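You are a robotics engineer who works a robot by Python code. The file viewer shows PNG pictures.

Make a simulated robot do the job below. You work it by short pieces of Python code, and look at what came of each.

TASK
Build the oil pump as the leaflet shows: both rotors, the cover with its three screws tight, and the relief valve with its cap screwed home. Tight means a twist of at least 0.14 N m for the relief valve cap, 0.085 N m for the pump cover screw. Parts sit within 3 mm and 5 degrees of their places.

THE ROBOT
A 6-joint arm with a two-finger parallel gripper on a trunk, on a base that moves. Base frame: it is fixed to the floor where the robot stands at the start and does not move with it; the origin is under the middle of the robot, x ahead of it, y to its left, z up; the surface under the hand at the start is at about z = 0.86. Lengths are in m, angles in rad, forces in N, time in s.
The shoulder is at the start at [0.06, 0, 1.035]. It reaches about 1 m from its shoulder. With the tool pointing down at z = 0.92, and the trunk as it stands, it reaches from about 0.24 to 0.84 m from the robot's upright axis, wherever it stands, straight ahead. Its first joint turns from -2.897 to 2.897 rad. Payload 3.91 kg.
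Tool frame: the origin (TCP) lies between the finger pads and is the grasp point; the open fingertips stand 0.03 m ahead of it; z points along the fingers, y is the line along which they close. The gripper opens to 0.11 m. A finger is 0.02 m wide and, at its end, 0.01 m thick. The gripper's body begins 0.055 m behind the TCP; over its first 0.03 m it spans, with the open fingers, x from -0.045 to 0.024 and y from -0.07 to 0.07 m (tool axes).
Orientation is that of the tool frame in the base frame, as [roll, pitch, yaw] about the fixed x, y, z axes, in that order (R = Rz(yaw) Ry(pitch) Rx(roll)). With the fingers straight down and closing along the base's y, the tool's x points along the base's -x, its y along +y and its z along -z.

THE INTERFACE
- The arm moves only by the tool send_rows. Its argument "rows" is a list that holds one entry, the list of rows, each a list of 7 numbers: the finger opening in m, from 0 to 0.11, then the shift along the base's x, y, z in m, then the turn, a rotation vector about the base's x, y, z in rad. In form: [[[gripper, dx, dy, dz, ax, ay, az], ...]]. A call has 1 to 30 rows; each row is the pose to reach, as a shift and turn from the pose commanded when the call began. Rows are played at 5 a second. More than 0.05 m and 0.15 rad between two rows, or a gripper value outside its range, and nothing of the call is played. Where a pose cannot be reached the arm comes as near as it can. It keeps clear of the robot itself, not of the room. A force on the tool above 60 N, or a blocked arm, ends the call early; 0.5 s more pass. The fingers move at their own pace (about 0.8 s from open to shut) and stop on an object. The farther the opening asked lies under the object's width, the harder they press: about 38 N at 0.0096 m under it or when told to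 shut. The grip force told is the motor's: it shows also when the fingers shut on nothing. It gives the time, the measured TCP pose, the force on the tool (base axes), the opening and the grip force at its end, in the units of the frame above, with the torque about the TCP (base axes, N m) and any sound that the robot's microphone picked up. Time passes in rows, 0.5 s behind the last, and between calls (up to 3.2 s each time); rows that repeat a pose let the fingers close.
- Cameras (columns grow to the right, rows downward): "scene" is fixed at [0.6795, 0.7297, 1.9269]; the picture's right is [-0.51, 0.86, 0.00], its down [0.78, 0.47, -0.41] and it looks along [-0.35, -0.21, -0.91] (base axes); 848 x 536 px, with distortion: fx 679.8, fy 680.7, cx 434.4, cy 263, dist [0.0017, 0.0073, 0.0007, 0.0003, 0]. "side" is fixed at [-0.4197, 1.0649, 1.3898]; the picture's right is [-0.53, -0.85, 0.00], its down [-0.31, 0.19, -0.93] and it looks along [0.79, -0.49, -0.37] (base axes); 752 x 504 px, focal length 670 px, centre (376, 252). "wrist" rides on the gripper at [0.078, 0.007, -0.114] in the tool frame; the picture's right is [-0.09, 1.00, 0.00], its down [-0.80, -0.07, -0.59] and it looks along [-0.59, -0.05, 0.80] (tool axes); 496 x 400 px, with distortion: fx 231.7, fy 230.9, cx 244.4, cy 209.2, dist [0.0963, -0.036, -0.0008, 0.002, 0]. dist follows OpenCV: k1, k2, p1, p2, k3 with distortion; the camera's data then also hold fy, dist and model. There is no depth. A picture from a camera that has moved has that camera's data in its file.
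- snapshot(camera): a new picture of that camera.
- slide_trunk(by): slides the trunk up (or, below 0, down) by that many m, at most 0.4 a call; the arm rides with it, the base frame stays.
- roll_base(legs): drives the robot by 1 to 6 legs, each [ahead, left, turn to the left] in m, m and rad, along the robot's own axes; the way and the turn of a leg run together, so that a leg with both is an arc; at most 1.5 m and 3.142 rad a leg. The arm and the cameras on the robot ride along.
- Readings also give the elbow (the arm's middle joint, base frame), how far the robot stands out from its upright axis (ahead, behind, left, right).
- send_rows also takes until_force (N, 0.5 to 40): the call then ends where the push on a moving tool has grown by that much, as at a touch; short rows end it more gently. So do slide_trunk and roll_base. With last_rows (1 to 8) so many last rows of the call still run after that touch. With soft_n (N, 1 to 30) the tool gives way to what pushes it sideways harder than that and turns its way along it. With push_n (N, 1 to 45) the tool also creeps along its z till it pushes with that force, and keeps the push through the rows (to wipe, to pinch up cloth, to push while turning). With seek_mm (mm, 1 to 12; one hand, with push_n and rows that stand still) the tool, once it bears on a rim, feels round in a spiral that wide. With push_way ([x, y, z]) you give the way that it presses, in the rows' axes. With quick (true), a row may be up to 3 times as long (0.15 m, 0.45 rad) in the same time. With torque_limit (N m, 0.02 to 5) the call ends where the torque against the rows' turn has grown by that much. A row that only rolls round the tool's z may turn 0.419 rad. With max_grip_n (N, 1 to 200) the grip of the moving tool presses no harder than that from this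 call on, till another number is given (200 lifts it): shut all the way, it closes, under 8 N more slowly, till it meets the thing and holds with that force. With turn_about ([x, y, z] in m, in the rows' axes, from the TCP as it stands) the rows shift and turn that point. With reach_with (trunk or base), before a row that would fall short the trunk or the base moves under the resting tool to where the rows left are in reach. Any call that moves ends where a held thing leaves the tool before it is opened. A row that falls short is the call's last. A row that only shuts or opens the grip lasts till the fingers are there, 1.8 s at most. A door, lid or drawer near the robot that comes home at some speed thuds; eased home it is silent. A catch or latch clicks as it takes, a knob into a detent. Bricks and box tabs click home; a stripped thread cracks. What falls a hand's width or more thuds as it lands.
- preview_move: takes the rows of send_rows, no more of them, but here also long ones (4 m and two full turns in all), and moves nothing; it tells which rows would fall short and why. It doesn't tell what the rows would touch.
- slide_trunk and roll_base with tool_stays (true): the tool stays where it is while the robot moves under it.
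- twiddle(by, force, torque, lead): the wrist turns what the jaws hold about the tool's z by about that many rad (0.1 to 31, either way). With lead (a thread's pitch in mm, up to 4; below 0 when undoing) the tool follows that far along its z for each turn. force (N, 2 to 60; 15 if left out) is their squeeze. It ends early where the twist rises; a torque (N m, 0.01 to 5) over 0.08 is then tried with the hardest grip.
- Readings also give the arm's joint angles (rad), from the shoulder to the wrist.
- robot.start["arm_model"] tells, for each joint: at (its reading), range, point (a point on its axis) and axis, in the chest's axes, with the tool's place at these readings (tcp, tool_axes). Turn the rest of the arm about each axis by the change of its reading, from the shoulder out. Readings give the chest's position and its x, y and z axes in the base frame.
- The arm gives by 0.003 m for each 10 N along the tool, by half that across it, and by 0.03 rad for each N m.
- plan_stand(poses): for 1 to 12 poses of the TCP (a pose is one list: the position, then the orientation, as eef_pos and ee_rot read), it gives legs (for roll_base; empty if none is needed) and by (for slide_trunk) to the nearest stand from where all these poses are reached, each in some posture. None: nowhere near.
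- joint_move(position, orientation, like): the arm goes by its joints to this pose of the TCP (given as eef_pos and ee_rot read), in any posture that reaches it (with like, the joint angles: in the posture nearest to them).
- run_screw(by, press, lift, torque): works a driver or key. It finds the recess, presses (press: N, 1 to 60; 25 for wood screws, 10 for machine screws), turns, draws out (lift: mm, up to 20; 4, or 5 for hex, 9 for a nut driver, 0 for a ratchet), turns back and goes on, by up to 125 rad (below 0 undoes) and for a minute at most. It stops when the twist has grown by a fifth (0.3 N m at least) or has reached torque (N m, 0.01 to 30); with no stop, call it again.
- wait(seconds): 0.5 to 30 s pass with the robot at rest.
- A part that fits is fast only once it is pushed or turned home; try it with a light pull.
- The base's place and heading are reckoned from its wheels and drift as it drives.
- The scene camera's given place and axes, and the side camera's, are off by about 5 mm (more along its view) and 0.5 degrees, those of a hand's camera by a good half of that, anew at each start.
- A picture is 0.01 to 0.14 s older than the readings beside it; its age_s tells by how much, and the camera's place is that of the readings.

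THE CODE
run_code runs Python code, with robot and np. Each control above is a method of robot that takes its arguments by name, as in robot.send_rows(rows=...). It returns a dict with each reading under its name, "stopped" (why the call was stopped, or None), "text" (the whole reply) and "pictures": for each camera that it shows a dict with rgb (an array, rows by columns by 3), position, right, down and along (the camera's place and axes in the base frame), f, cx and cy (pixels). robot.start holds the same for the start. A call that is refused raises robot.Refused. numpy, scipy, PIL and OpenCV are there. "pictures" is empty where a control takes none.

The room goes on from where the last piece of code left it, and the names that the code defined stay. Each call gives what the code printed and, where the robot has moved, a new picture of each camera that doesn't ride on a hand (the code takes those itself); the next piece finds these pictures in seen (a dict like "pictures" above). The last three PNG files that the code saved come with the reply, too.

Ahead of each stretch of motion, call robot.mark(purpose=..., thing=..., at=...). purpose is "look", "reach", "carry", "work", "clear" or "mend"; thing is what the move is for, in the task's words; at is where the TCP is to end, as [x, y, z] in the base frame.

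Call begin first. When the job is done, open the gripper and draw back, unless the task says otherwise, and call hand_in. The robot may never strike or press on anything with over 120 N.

Request:
begin()

```text
The code runs in /workdir/runs/start0.
time: 0.0
eef_pos: [0.2426, 0.3662, 1.1998]
ee_rot: [-3.14, -0.001, 3.14]
ft_force: [0.0, 0.1, 0.9]
torque: [-0.03, 0.02, 0.0]
grip_width: 0.1099
grip_force: 0.1
joint angles: [-1.267, 0.218, 0.0, 1.384, 0.0, 1.539, 1.267]
elbow: [0.0744, 0.0413, 1.4644]
trunk travel left (down, up): [-0.45, 0.09]
robot x, y, heading: [-0.0016, 0.0045, 0.003]
stands out: [0.287, 0.28, 0.436, 0.28]
chest position: [-0.0011, 0.0001, 1.0339]
chest axes: [[1.0, 0.0, 0.0001], [0.0, 1.0, -0.001], [-0.0001, 0.001, 1.0]]
at 0 s; pictures: scene, side
```

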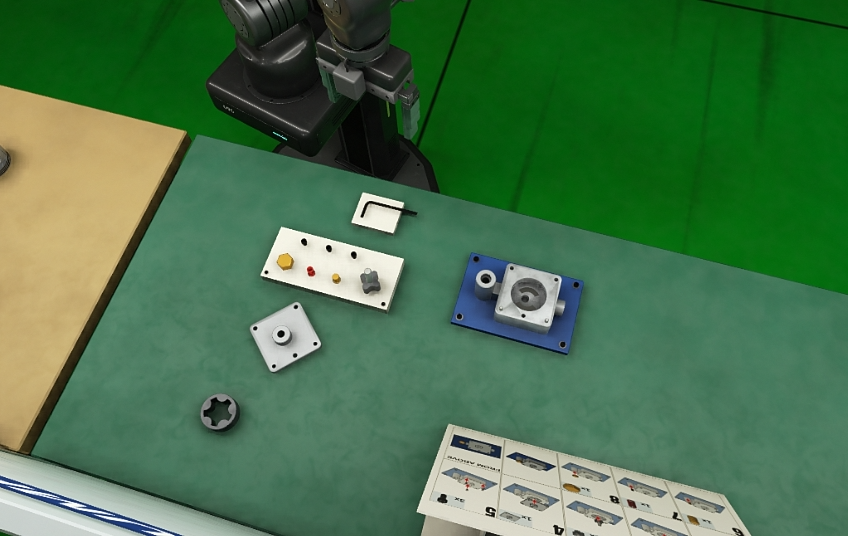

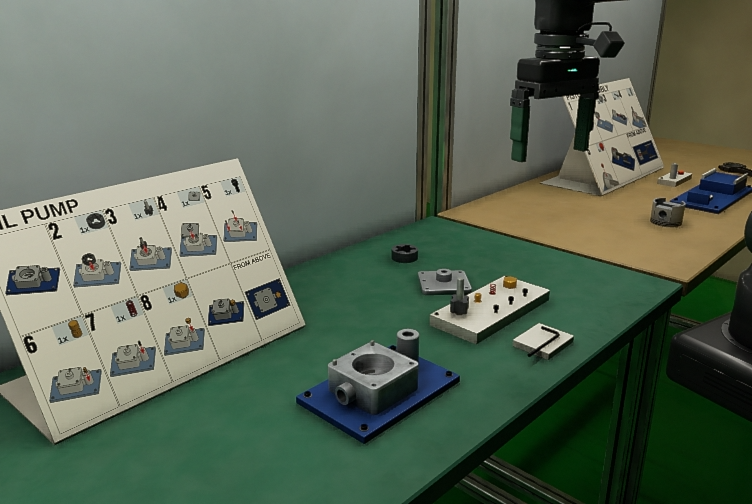

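```python
import cv2, json
from PIL import Image
S=robot.start
print({k:v for k,v in S.items() if k not in('pictures','text')})
print(S['pictures'].keys())
for k,p in S['pictures'].items():
    print(k,{a:b for a,b in p.items() if a!='rgb'})
def crop(p,box,s,name):
    im=Image.fromarray(np.asarray(p['rgb']).astype(np.uint8)) if isinstance(p,dict) else Image.fromarray(p)
    c=im.crop(box); c=c.resize((int(c.width*s),int(c.height*s)),Image.LANCZOS); c.save(name)
w=robot.snapshot(camera='wrist')
print(w['text'])
W0=w['pictures']['wrist']
print({a:b for a,b in W0.items() if a!='rgb'})
crop(S['pictures']['side'],(0,150,320,450),4,'a.png')
crop(S['pictures']['scene'],(180,170,620,450),3,'b.png')
crop(W0,(0,0,496,400),2,'c.png')
```

```text
{'stopped': None, 'time': 0.0, 'eef_pos': [0.2426, 0.3662, 1.1998], 'ee_rot': [-3.14, -0.001, 3.14], 'ft_force': [0.0, 0.1, 0.9], 'torque': [-0.03, 0.02, 0.0], 'grip_width': 0.1099, 'grip_force': 0.1, 'joint angles': [-1.267, 0.218, 0.0, 1.384, 0.0, 1.539, 1.267], 'elbow': [0.0744, 0.0413, 1.4644], 'trunk travel left (down, up)': [-0.45, 0.09], 'robot x, y, heading': [-0.0016, 0.0045, 0.003], 'stands out': [0.287, 0.28, 0.436, 0.28], 'chest position': [-0.0011, 0.0001, 1.0339], 'chest axes': [[1.0, 0.0, 0.0001], [0.0, 1.0, -0.001], [-0.0001, 0.001, 1.0]], 'arm_model': {'at': [-1.26711, 0.21852, 0.0, 1.3837, 0.0, 1.53938, 1.26711], 'range': [[-2.86234, 2.86234], [-1.46608, 2.05949], [0.0, 0.0], [0.03491, 2.6529], [-2.86234, 2.86234], [-2.00713, 2.00713], [-3.00197, 3.00197]], 'point': [[0.0601, -0.0008, -0.1799], [0.0601, -0.001, 0.0001], [0.0685, 0.0255, 0.1261], [0.0734, 0.0409, 0.4308], [0.1074, 0.1493, 0.3773], [0.2427, 0.3634, 0.3698], [0.2427, 0.3634, 0.2998]], 'axis': [[-0.0001, 0.001, -1.0], [-0.9543, 0.299, 0.0004], [0.0, 0.0, 0.0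], [-0.9543, 0.299, 0.0004], [0.2989, 0.9538, -0.0304], [-0.9543, 0.299, 0.0003], [0.0, 0.001, -1.0]], 'slides': [False, False, False, False, False, False, False], 'tcp': [0.2427, 0.3636, 0.1648], 'tool_axes': [[-1.0, 0.0, 0.0], [0.0, 1.0, 0.001], [0.0, 0.001, -1.0]]}}
dict_keys(['scene', 'wrist', 'side'])
scene {'position': array([0.6795, 0.7297, 1.9269]), 'right': array([-0.5137,  0.858 ,  0.    ]), 'down': array([ 0.7835,  0.4691, -0.4076]), 'along': array([-0.3497, -0.2094, -0.9132]), 'f': 679.8, 'cx': 434.4, 'cy': 263.0, 'fy': 680.7, 'dist': array([0.0017, 0.0073, 0.0007, 0.0003, 0.    ]), 'model': 'radial', 'age_s': 0.094}
wrist {'position': array([0.1647, 0.3731, 1.3129]), 'right': array([ 0.0873,  0.9962, -0.0011]), 'down': array([ 0.8018, -0.0696,  0.5936]), 'along': array([ 0.5913, -0.0526, -0.8047]), 'f': 231.7, 'cx': 244.4, 'cy': 209.2, 'fy': 230.9, 'dist': array([ 0.0963, -0.036 , -0.0008,  0.002 ,  0.    ]), 'model': 'radial', 'age_s': 0.046}
side {'position': array([-0.4197,  1.0649,  1.3898]), 'right': array([-0.5312, -0.8472,  0.    ]), 'down': array([-0.3096,  0.1941, -0.9308]), 'along': array([ 0.7886, -0.4945, -0.3655]), 'f': 669.8, 'cx': 376.0, 'cy': 252.0, 'age_s': 0.04}
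taken
{'position': array([0.1647, 0.3731, 1.3129]), 'right': array([ 0.0873,  0.9962, -0.0011]), 'down': array([ 0.8018, -0.0696,  0.5936]), 'along': array([ 0.5913, -0.0526, -0.8047]), 'f': 231.7, 'cx': 244.4, 'cy': 209.2, 'fy': 230.9, 'dist': array([ 0.0963, -0.036 , -0.0008,  0.002 ,  0.    ]), 'model': 'radial', 'age_s': 0.046}
at 0 s; pictures: a.png, b.png, c.png
```

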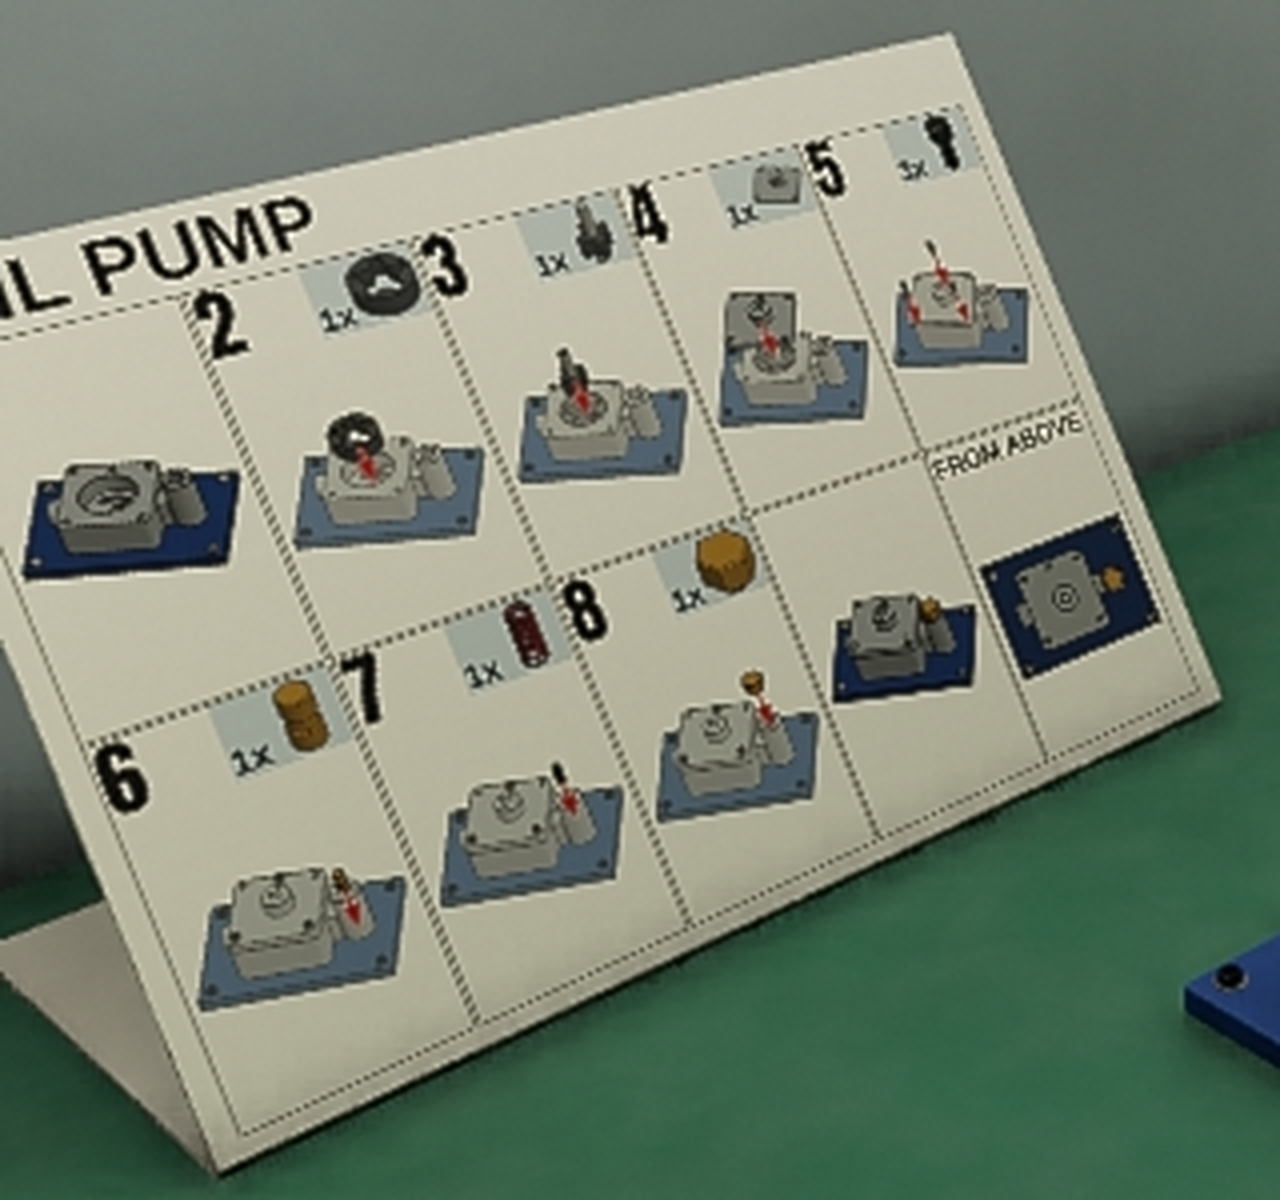

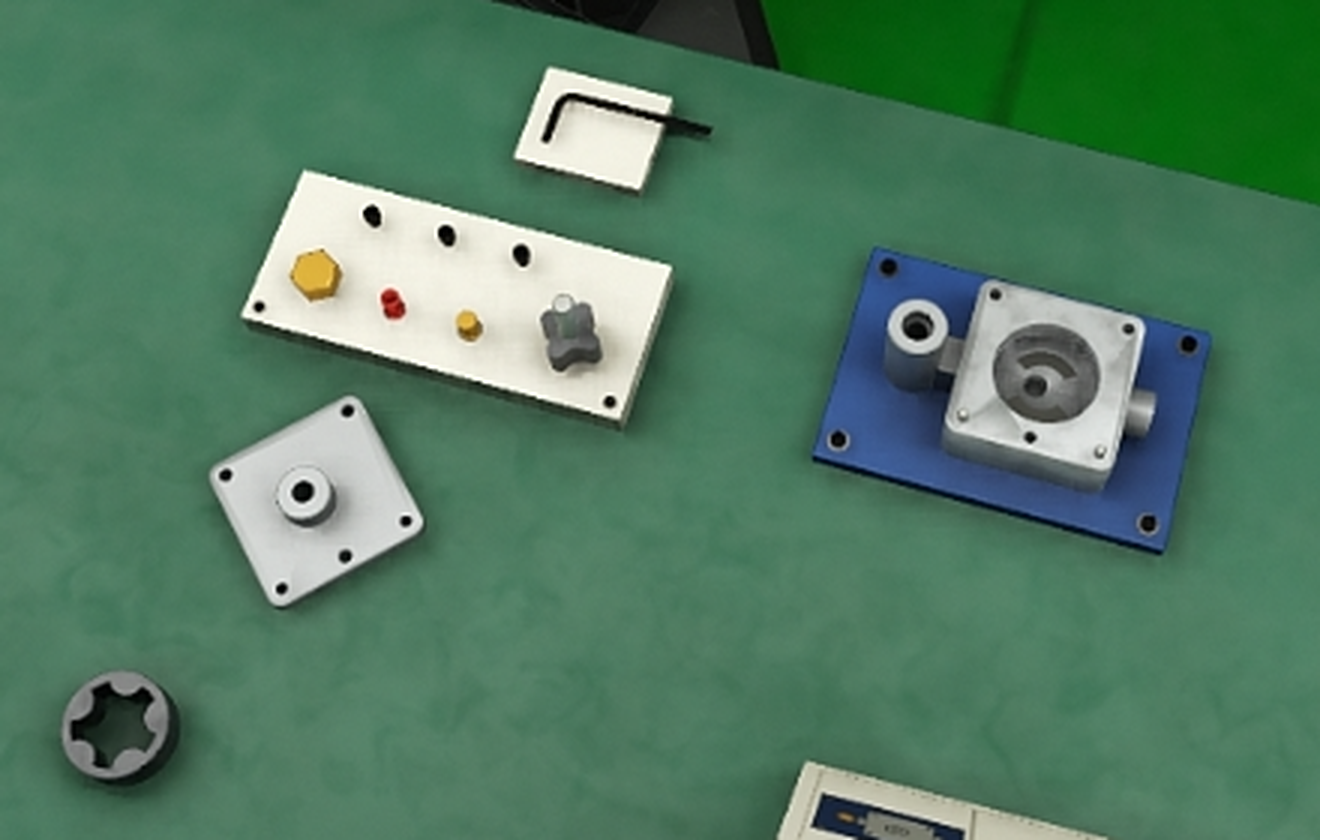

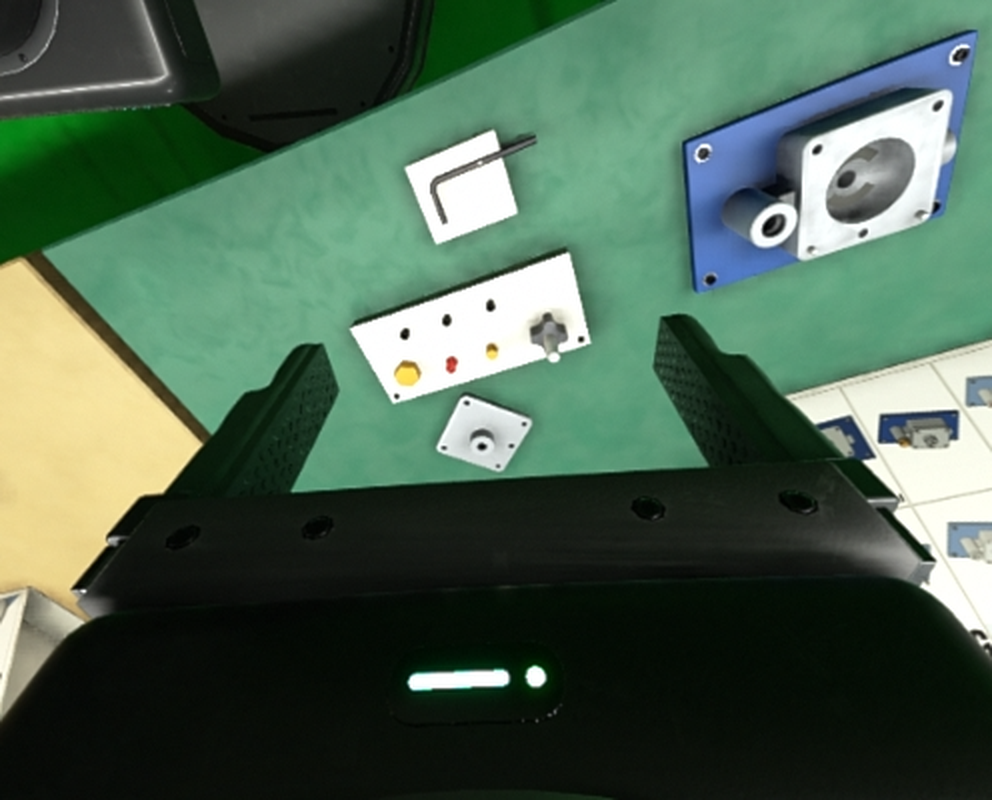

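```python
from scipy.spatial.transform import Rotation as Rot
from scipy.optimize import least_squares
def avg(cam,n=6):
    ps=[robot.snapshot(camera=cam)['pictures'][cam] for _ in range(n)]
    p=dict(ps[-1]); p['rgb']=np.clip(np.mean([q['rgb'].astype(float) for q in ps],0)+.5,0,255).astype(np.uint8); return p
def Kd(p):
    K=np.array([[p['f'],0,p['cx']],[0,p.get('fy',p['f']),p['cy']],[0,0,1.]]); return K,np.array(p.get('dist',np.zeros(5)),float)
def Rc(p):
    R=np.array([p['right'],p['down'],p['along']],float); u,s,vt=np.linalg.svd(R); return u@vt
def ray(p,uv):
    K,d=Kd(p); x=cv2.undistortPointsIter(np.array([[uv]],float),K,d,None,None,(3,50,1e-9))[0,0]
    v=Rc(p).T@np.array([x[0],x[1],1]); return np.array(p['position'],float),v/np.linalg.norm(v)
def onz(p,uv,z):
    o,v=ray(p,uv); return o+v*(z-o[2])/v[2]
def proj(p,X):
    K,d=Kd(p); X=np.atleast_2d(np.array(X,float)); Xc=(X-p['position'])@Rc(p).T
    return cv2.projectPoints(Xc,np.zeros(3),np.zeros(3),K,d)[0][:,0]
def tri(obs):
    A=np.zeros((3,3));b=np.zeros(3)
    for p,uv in obs:
        o,v=ray(p,uv);M=np.eye(3)-np.outer(v,v);A+=M;b+=M@o
    X=np.linalg.solve(A,b); return X,[np.round(proj(p,X)[0]-uv,1) for p,uv in obs]
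from PIL import ImageDraw
def zoom(p,box,s,name,pts=None,grid=10,gamma=1.0,lines=None):
    a=np.asarray(p['rgb']).astype(np.uint8)
    if gamma!=1: a=(255*(a/255.)**gamma).astype(np.uint8)
    im=Image.fromarray(a).crop(box); im=im.resize((int(im.width*s),int(im.height*s)),Image.BICUBIC)
    d=ImageDraw.Draw(im)
    T=lambda u,v:((u-box[0]+.5)*s,(v-box[1]+.5)*s)
    if grid:
        for u in range((box[0]//grid+1)*grid,box[2],grid):
            x=T(u,0)[0]; d.line([x,0,x,6],fill=(255,255,0)); d.text((x-8,8),str(u),fill=(255,255,0))
        for v in range((box[1]//grid+1)*grid,box[3],grid):
            y=T(0,v)[1]; d.line([0,y,6,y],fill=(255,255,0)); d.text((8,y-5),str(v),fill=(255,255,0))
    if pts is not None:
        for u,v in pts:
            x,y=T(u,v); d.ellipse([x-1.5,y-1.5,x+1.5,y+1.5],fill=(255,0,255))
    if lines is not None:
        for L in lines: d.line([T(u,v) for u,v in L],fill=(255,0,255))
    if name: im.save(name)
    return im
SC0=avg('scene');SD0=avg('side');W0=avg('wrist')
zoom(SD0,(280,220,600,450),4.5,'a.png',grid=20)
zoom(SC0,(440,240,600,365),8,'b.png')
zoom(SC0,(240,180,430,380),6,'c.png')
```

```text
at 0 s; pictures: a.png, b.png, c.png
```

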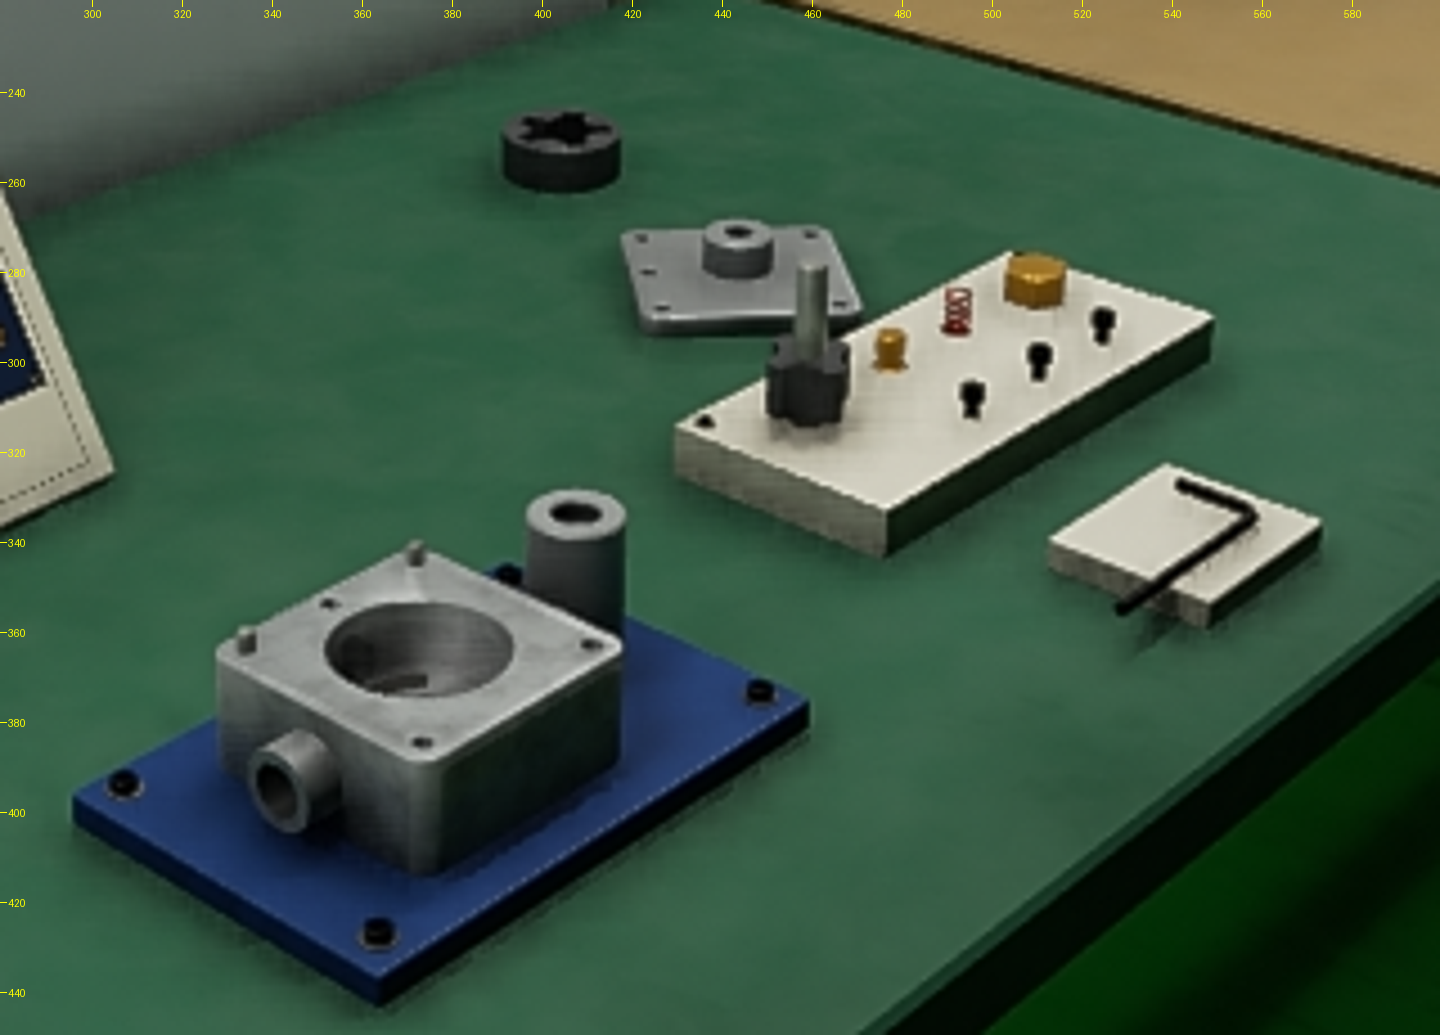

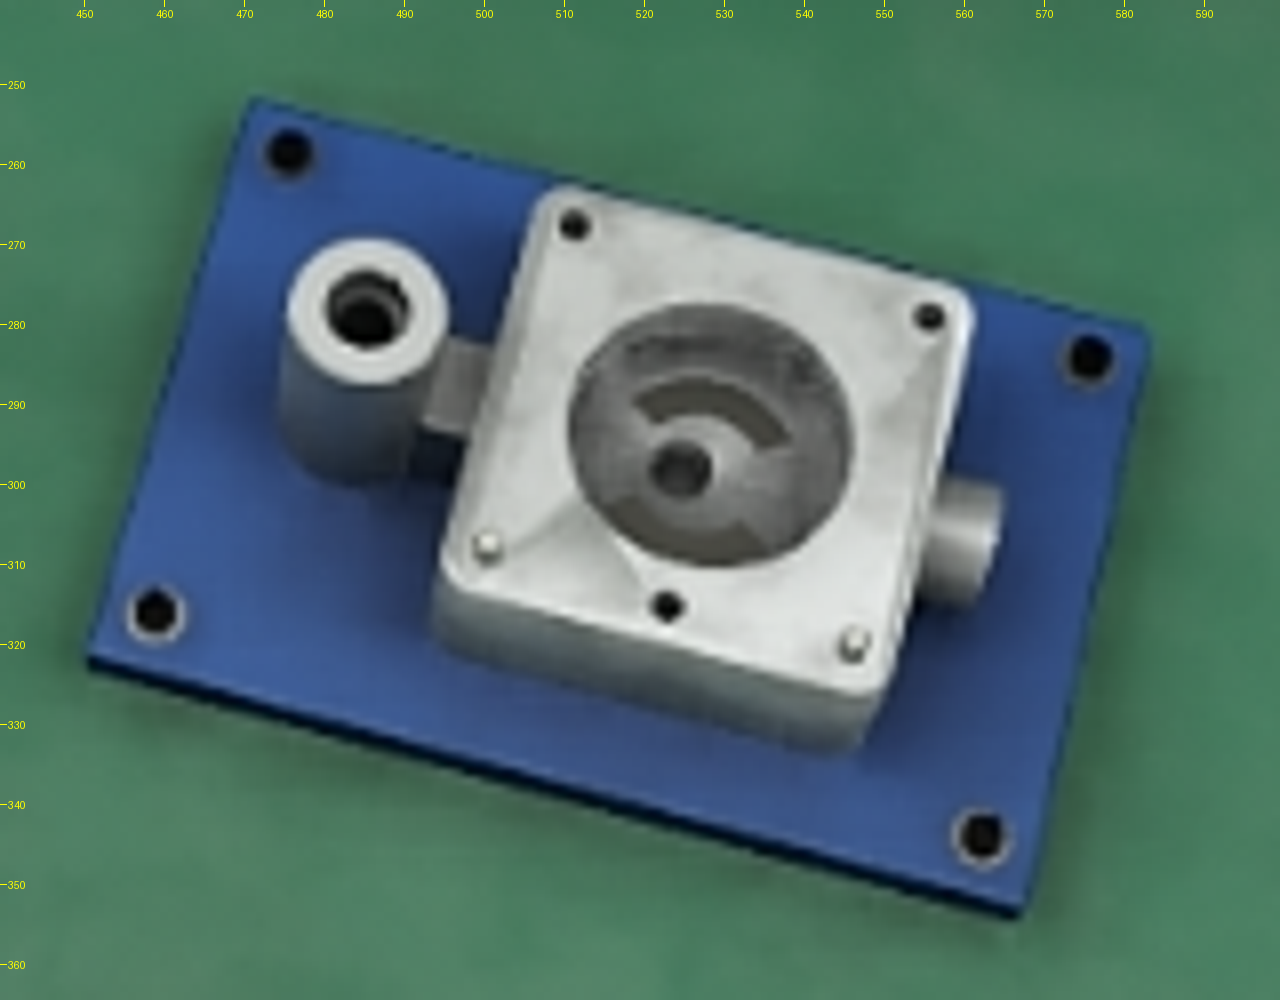

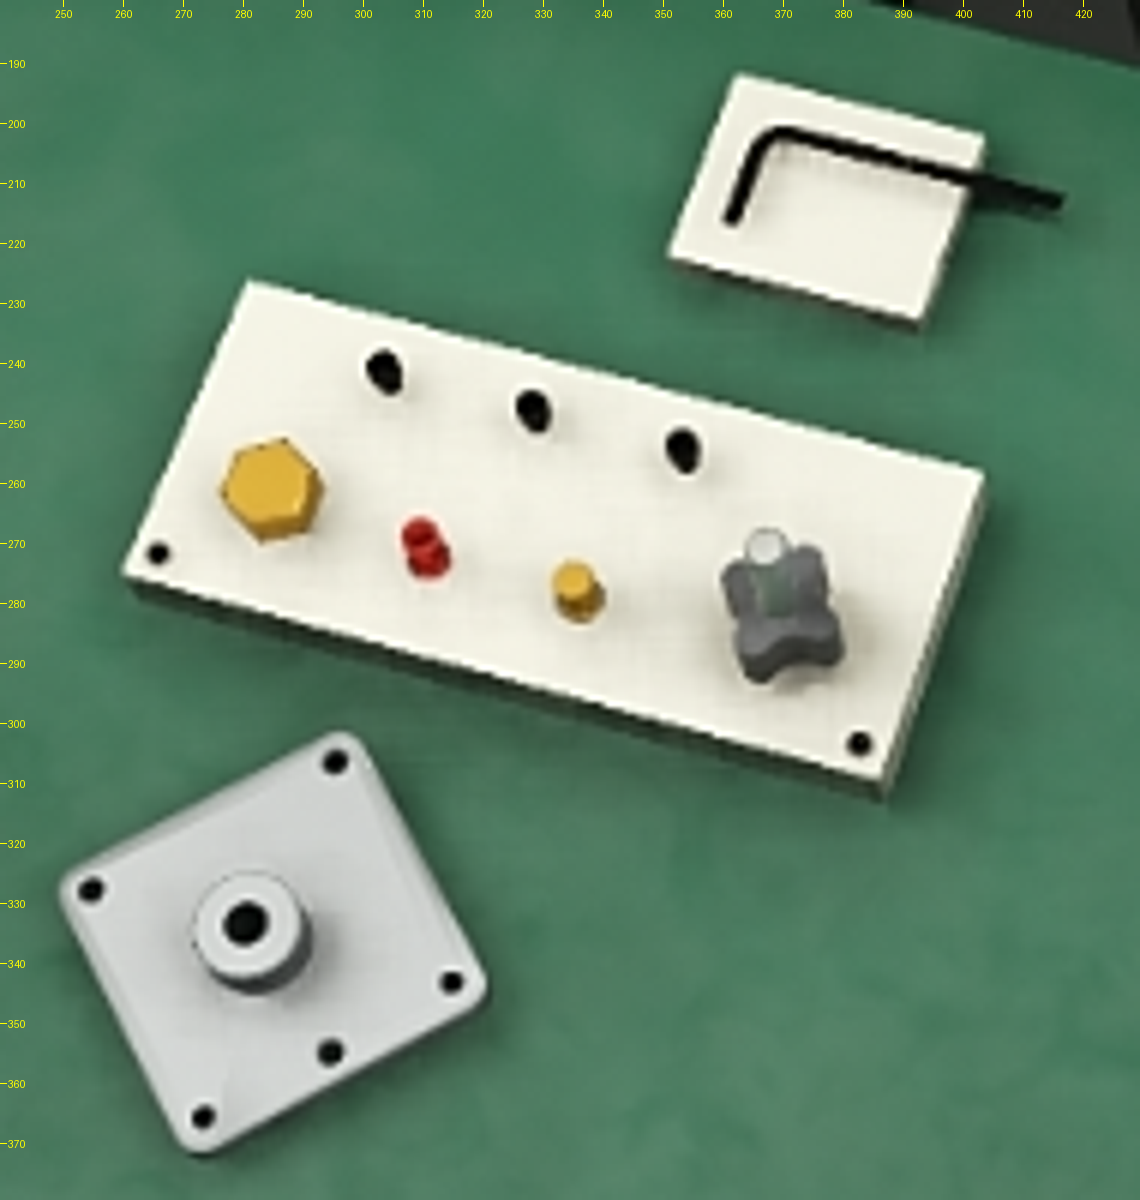

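```python
zoom(W0,(330,5,496,155),8,'a.png')
zoom(W0,(165,55,305,245),7,'b.png')
zoom(SC0,(190,385,250,440),18,'c.png',gamma=0.7)
```

```text
at 0 s; pictures: a.png, b.png, c.png
```

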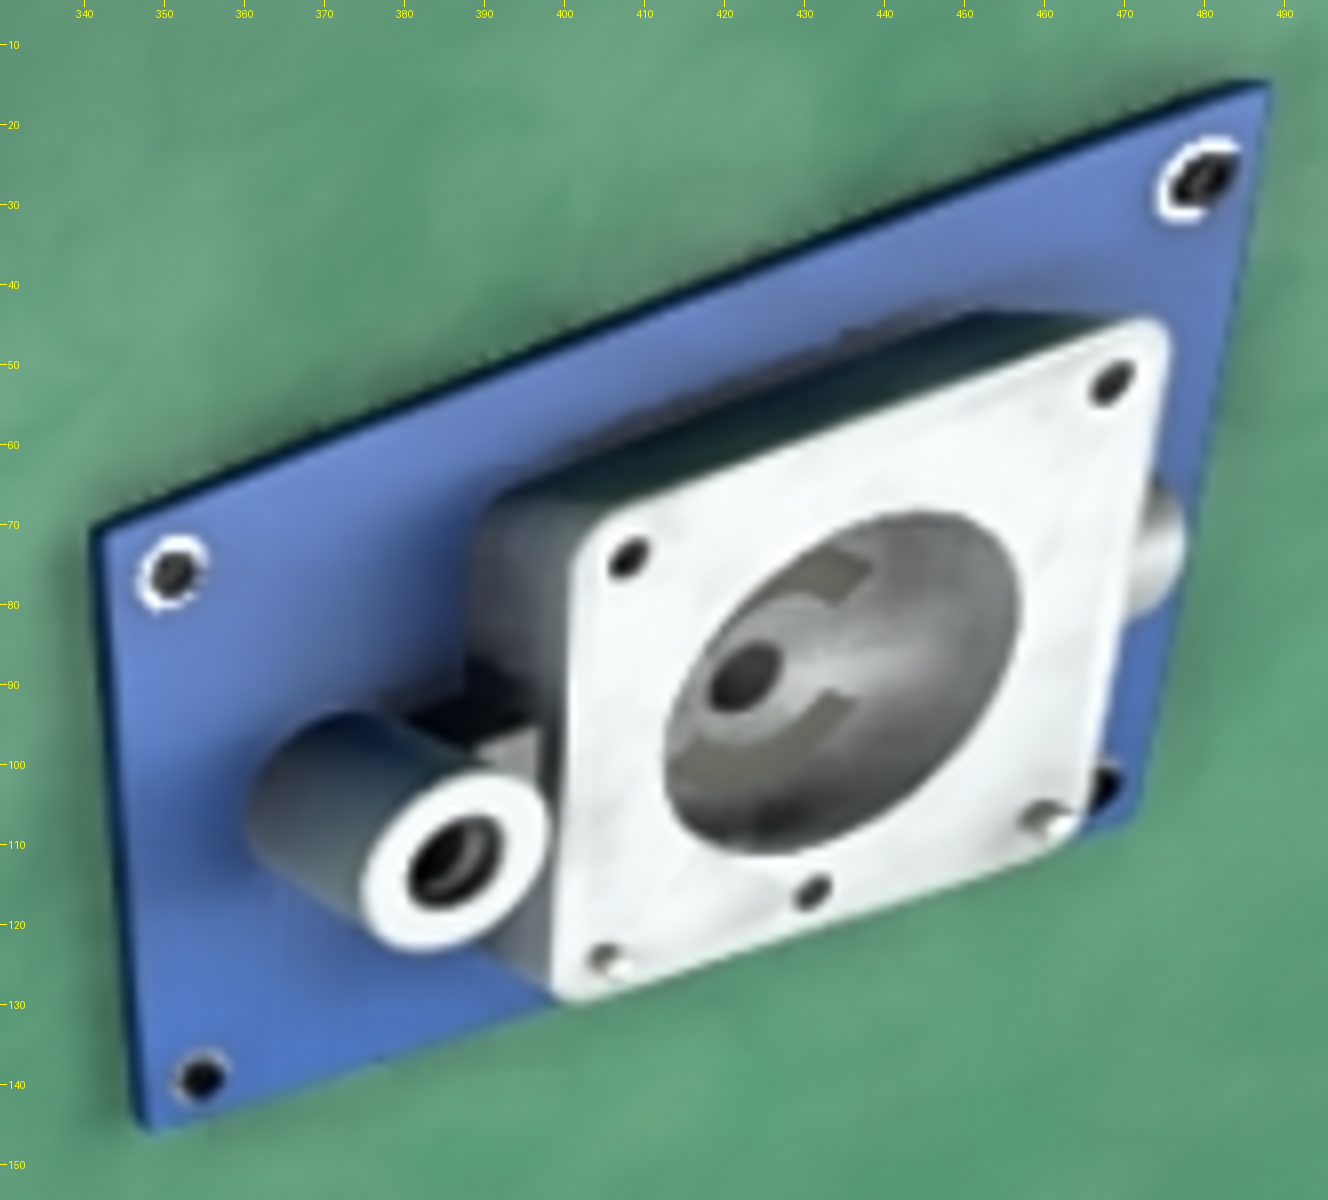

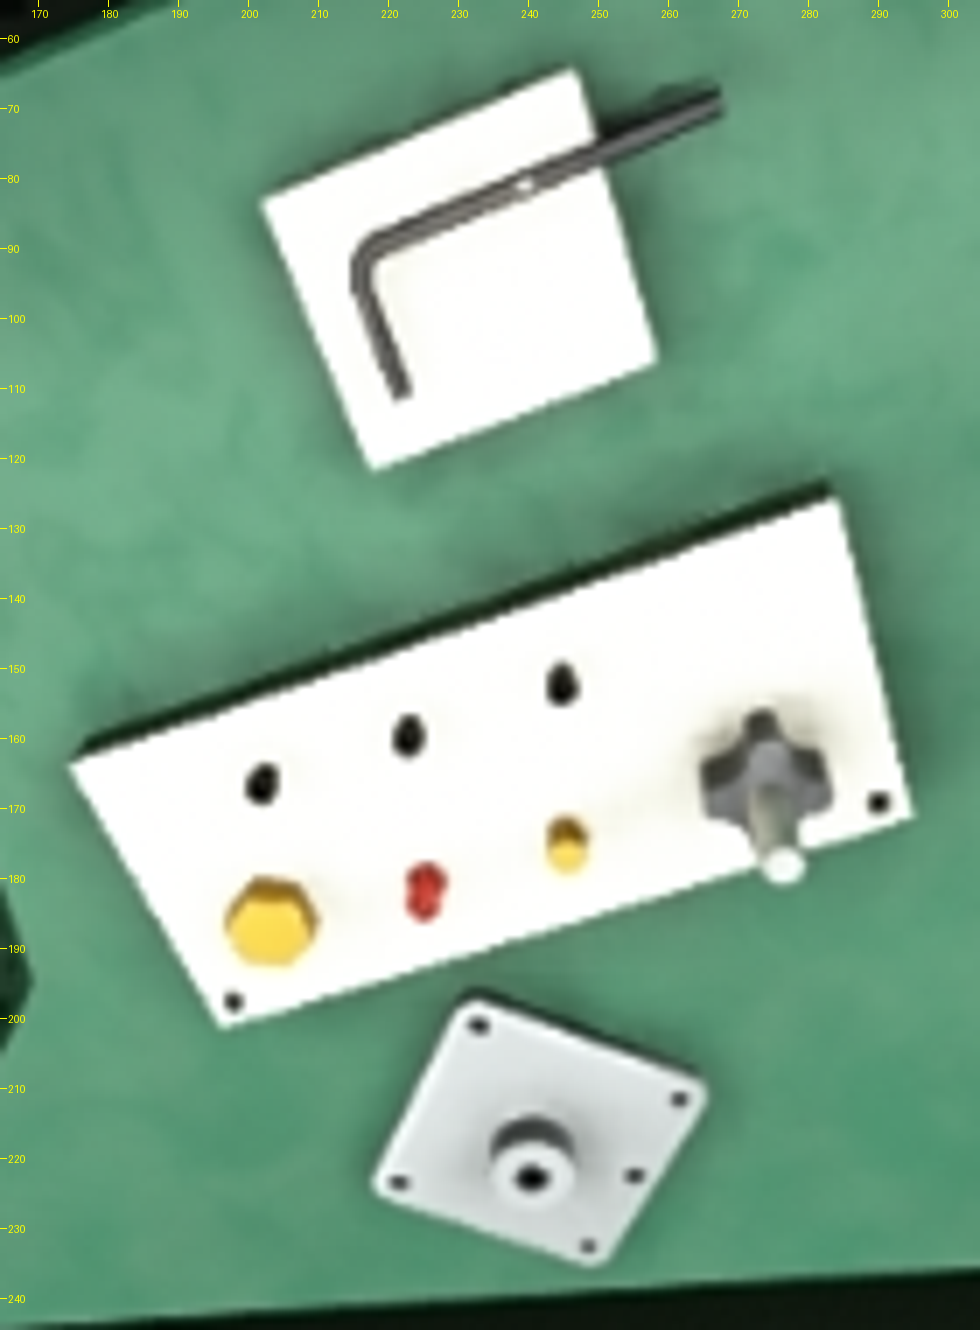

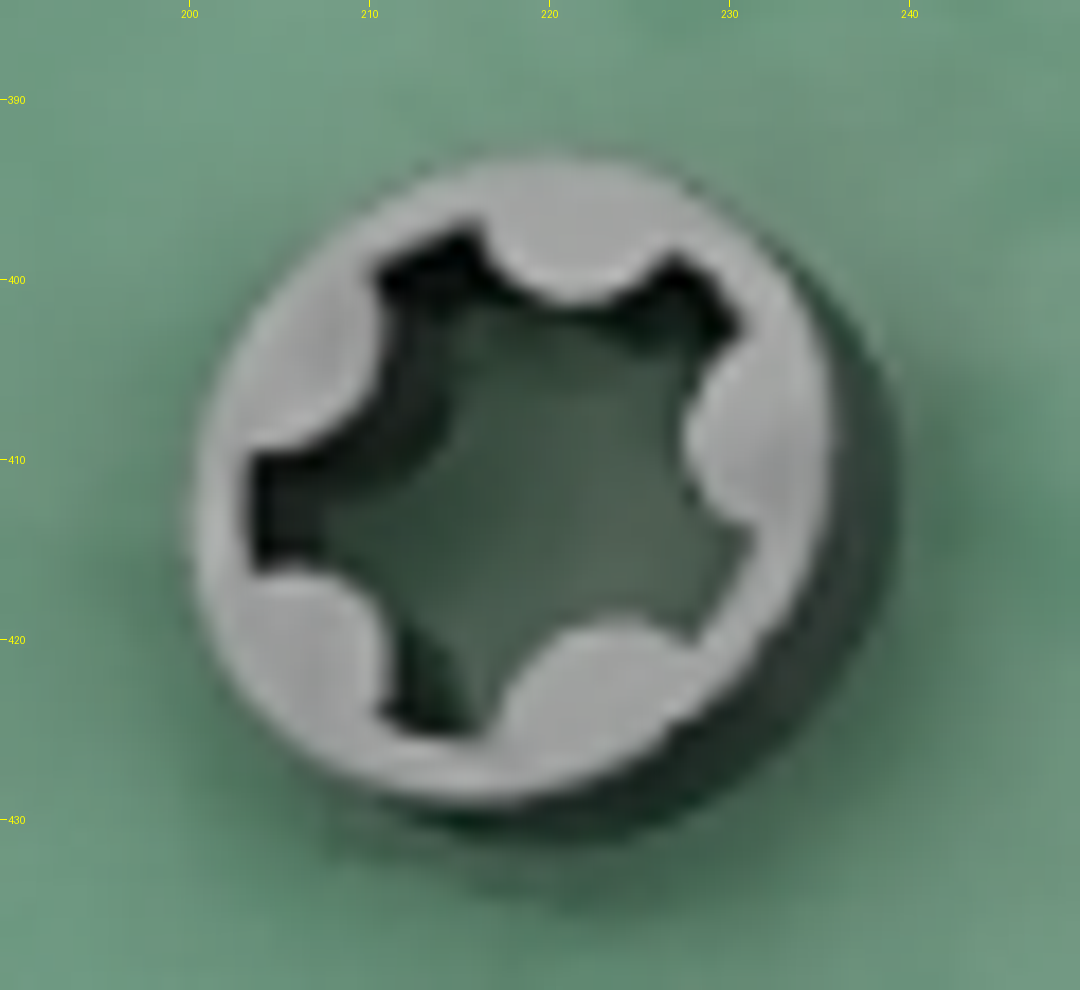

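```python
def Z(box,s,d): return {k:(box[0]+v[0]/s-.5,box[1]+v[1]/s-.5) for k,v in d.items()}
oSC={**Z((440,240),8,dict(hA=(574,225),hB=(929,317),hC=(667,606),tower=(368,310),pocket=(710,435),bore=(680,469),P1=(252,96),P2=(1150,328),P3=(1021,908),P4=(86,654),d1=(488,543),d2=(855,641))),
 **Z((240,180),6,dict(T1=(248,280),T2=(985,473),T3=(883,779),T4=(121,572),b4=(158,553),b3=(859,743),K1=(736,72),K2=(986,135),K3=(920,322),K4=(667,256),boss=(246,923),shaft=(766,546),cap=(270,487),plunger=(574,578),spring=(420,533),s1=(384,367),s2=(533,406),s3=(683,445),CA=(335,762),CB=(91,890),CD=(203,1117),CC=(330,1052),CE=(452,982))),
 **Z((190,385),18,dict(outer=(514,477)))}
oSD=Z((280,220),4.5,dict(hA=(592,645),hB=(422,742),hC=(329,603),tower=(576,513),pocket=(419,649),P1=(810,702),P2=(380,978),P3=(72,797),d1=(416,545),d2=(246,630),T1=(1215,317),T2=(888,511),T3=(675,427),T4=(1010,251),b3=(705,421),K1=(1323,522),K2=(1209,601),K3=(1048,540),K4=(1166,463),CA=(841,304),CB=(811,235),CD=(641,238),CC=(648,272),CE=(662,308),boss=(738,232),shaft=(812,265),outer=(561,130),cap=(1035,266),plunger=(890,333),spring=(958,291),s1=(1103,312),s2=(1039,347),s3=(972,385)))
oW0={**Z((330,5),8,dict(hA=(628,558),hB=(1112,383),hC=(813,892),tower=(455,862),pocket=(841,685),bore=(745,677),P1=(103,535),P2=(1272,88),P4=(148,1135))),
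 **Z((165,55),7,dict(T1=(69,765),T2=(837,495),T3=(913,816),T4=(221,1028),b4=(233,1002),b3=(879,802),K1=(261,204),K2=(574,67),K3=(658,361),K4=(371,471),CA=(478,1025),CB=(399,1183),CD=(588,1246),CC=(635,1176),CE=(680,1099),boss=(532,1178),shaft=(783,865),cap=(270,930),plunger=(567,855)))}
def corr(p,x):
    # x: shift in the camera's own axes, then turn
    R=Rc(p); q=dict(p); q['position']=np.array(p['position'])+R.T@x[:3]; R2=Rot.from_rotvec(x[3:6]).as_matrix()@R
    q['right'],q['down'],q['along']=R2; return q
views=[('scene',SC0,oSC,0.4),('side',SD0,oSD,0.4),('wrist',W0,oW0,0.4)]
levels=[['hA','hB','hC','pocket'],['P1','P2','P3','P4'],['T1','T2','T3','T4'],['K1','K2','K3','K4'],['CA','CB','CC','CD','CE']]
def BA(views,extra=None,verbose=True):
    names=sorted({k for v in views for k in v[2] if sum(k in w[2] for w in views)>1})
    X0=np.array([tri([(v[1],np.array(v[2][k])) for v in views if k in v[2]])[0] for k in names])
    cams=['scene','side','wrist']
    def un(x): return {c:x[6*i:6*i+6] for i,c in enumerate(cams)},dict(zip(names,x[18:].reshape(-1,3)))
    def res(x):
        C,P=un(x); r=[]
        for c,p,o,sg in views:
            ks=[k for k in o if k in P]
            r+=list(((proj(corr(p,C[c]),[P[k] for k in ks])-np.array([o[k] for k in ks]))/sg).ravel())
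        for c in cams:
            f=0.55 if c=='wrist' else 1
            r+=list(C[c]/(f*np.array([.004,.004,.007,.006,.006,.006])))
        for L in levels:
            z=np.array([P[k][2] for k in L if k in P]); r+=list((z-z.mean())/0.0003)
        if extra: r+=list(extra(C,P))
        return np.array(r)
    s=least_squares(res,np.r_[np.zeros(18),X0.ravel()],loss='soft_l1',f_scale=2,x_scale=0.001)
    C,P=un(s.x)
    if verbose:
        for c in C: print(c,np.round(C[c]*1000,1))
        for c,p,o,sg in views:
            ks=[k for k in o if k in P]; e=proj(corr(p,C[c]),[P[k] for k in ks])-np.array([o[k] for k in ks]); n=np.linalg.norm(e,axis=1)
            print(c,'rms',round(float(np.sqrt((n**2).mean())),2),'worst',ks[n.argmax()],round(float(n.max()),2))
    return C,P
C,P=BA(views)
for k in P: print(k,np.round(P[k]*1000,1))
```

```text
scene [ 1.9 -1.2 -6.7 -0.7  8.4 -7.7]
side [-1.4  0.6  7.8 -0.2  2.7 -3.4]
wrist [-0.5 -0.4  0.2 -1.8 -0.3  0.9]
scene rms 0.23 worst P2 0.67
side rms 0.23 worst cap 0.57
wrist rms 0.25 worst P2 0.77
CA [462.6 319.3 869.8]
CB [527.3 283.4 869.7]
CC [531.6 367.1 869.8]
CD [563.5 348.  869.8]
CE [498.6 384.2 869.8]
K1 [222.8 296.1 871.8]
K2 [203.  371.9 871.9]
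K3 [264.9 387.9 871.8]
K4 [284.5 312.1 871.9]
P1 [227.5 523.2 871.1]
P2 [179.1 712.6 871.3]
P3 [305.  745.2 871. ]
P4 [354.3 555.9 871.2]
T1 [355.8 214.5 879.9]
T2 [299.3 432.  879.9]
T3 [392.4 456.2 879.9]
T4 [449.4 238.4 879.9]
b3 [387.1 445.8 881.7]
b4 [439.3 244.4 881.4]
bore [263.7 643.9 890.2]
boss [516.  332.1 886. ]
cap [408.8 264.  892.7]
d1 [308.3 620.6 918.4]
d2 [289.9 692.3 919.2]
hA [236.2 602.3 912.4]
hB [218.  674.  912.4]
hC [299.9 657.1 912.4]
outer [666.6 320.5 880.7]
plunger [389.7 354.9 894. ]
pocket [262.3 647.7 912.3]
s1 [362.6 270.6 892.6]
s2 [351.4 314.4 893.1]
s3 [340.1 357.9 893. ]
shaft [370.2 411.7 943.5]
spring [401.1 311.3 897.1]
tower [280.9 577.8 929.9]
at 0 s; pictures: none, as the robot has not moved
```

```python
def rect(p,c,z,half=0.04,res=0.0001,gamma=1,circles=(),pts=(),label=True):
    n=int(round(2*half/res)); g=(np.arange(n)+.5)*res-half
    X,Y=np.meshgrid(c[0]+g,c[1]-g)  # x right, y up
    uv=proj(p,np.c_[X.ravel(),Y.ravel(),np.full(X.size,z)]).reshape(n,n,2).astype(np.float32)
    a=cv2.remap(np.asarray(p['rgb']).astype(np.uint8),uv[...,0],uv[...,1],cv2.INTER_CUBIC)
    if gamma!=1: a=(255*(a/255.)**gamma).astype(np.uint8)
    im=Image.fromarray(a); d=ImageDraw.Draw(im)
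    T=lambda x,y:((x-c[0]+half)/res,(c[1]-y+half)/res)
    if label:
        for k in range(int(np.ceil((c[0]-half)*100)),int((c[0]+half)*100)+1):
            x=T(k/100,0)[0]; d.line([x,0,x,6],fill=(255,255,0)); d.text((x-8,8),str(k*10),fill=(255,255,0))
        for k in range(int(np.ceil((c[1]-half)*100)),int((c[1]+half)*100)+1):
            y=T(0,k/100)[1]; d.line([0,y,6,y],fill=(255,255,0)); d.text((8,y-5),str(k*10),fill=(255,255,0))
    for (x,y,r) in circles:
        u,v=T(x,y); d.ellipse([u-r/res,v-r/res,u+r/res,v+r/res],outline=(255,0,255))
    for (x,y) in pts:
        u,v=T(x,y); d.line([u-4,v,u+4,v],fill=(255,0,255)); d.line([u,v-4,u,v+4],fill=(255,0,255))
    return im
def tile(ims,name,cols=None):
    cols=cols or len(ims); w=max(i.width for i in ims);h=max(i.height for i in ims); rows=-(-len(ims)//cols)
    o=Image.new('RGB',(w*cols,h*rows))
    for k,i in enumerate(ims): o.paste(i,((k%cols)*w,(k//cols)*h))
    o.save(name)
sc=corr(SC0,C['scene']);sd=corr(SD0,C['side']);w0=corr(W0,C['wrist'])
tile([rect(sc,P['outer'],P['outer'][2],.035,circles=[(*P['outer'][:2],.027)]),rect(sc,P['pocket'],P['pocket'][2],.035,circles=[(*P['pocket'][:2],.027)])],'a.png')
tile([rect(sc,P['shaft'],.902,.03,circles=[(*P['shaft'][:2],.005),(*P['shaft'][:2],.018)],gamma=.7),rect(w0,P['shaft'],.902,.03,circles=[(*P['shaft'][:2],.005),(*P['shaft'][:2],.018)],gamma=.7)],'b.png')
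def circ(c,r,z,n=60):
    t=np.linspace(0,2*np.pi,n); return np.c_[c[0]+r*np.cos(t),c[1]+r*np.sin(t),np.full(n,z)]
zoom(sd,(380,235,560,345),8,'c.png',gamma=.6,lines=[proj(sd,circ(P['outer'],.027,z)) for z in(.861,.881)]+[proj(sd,circ(P['shaft'],.018,z)) for z in(.880,.900)])
```

```text
at 0 s; pictures: a.png, b.png, c.png
```

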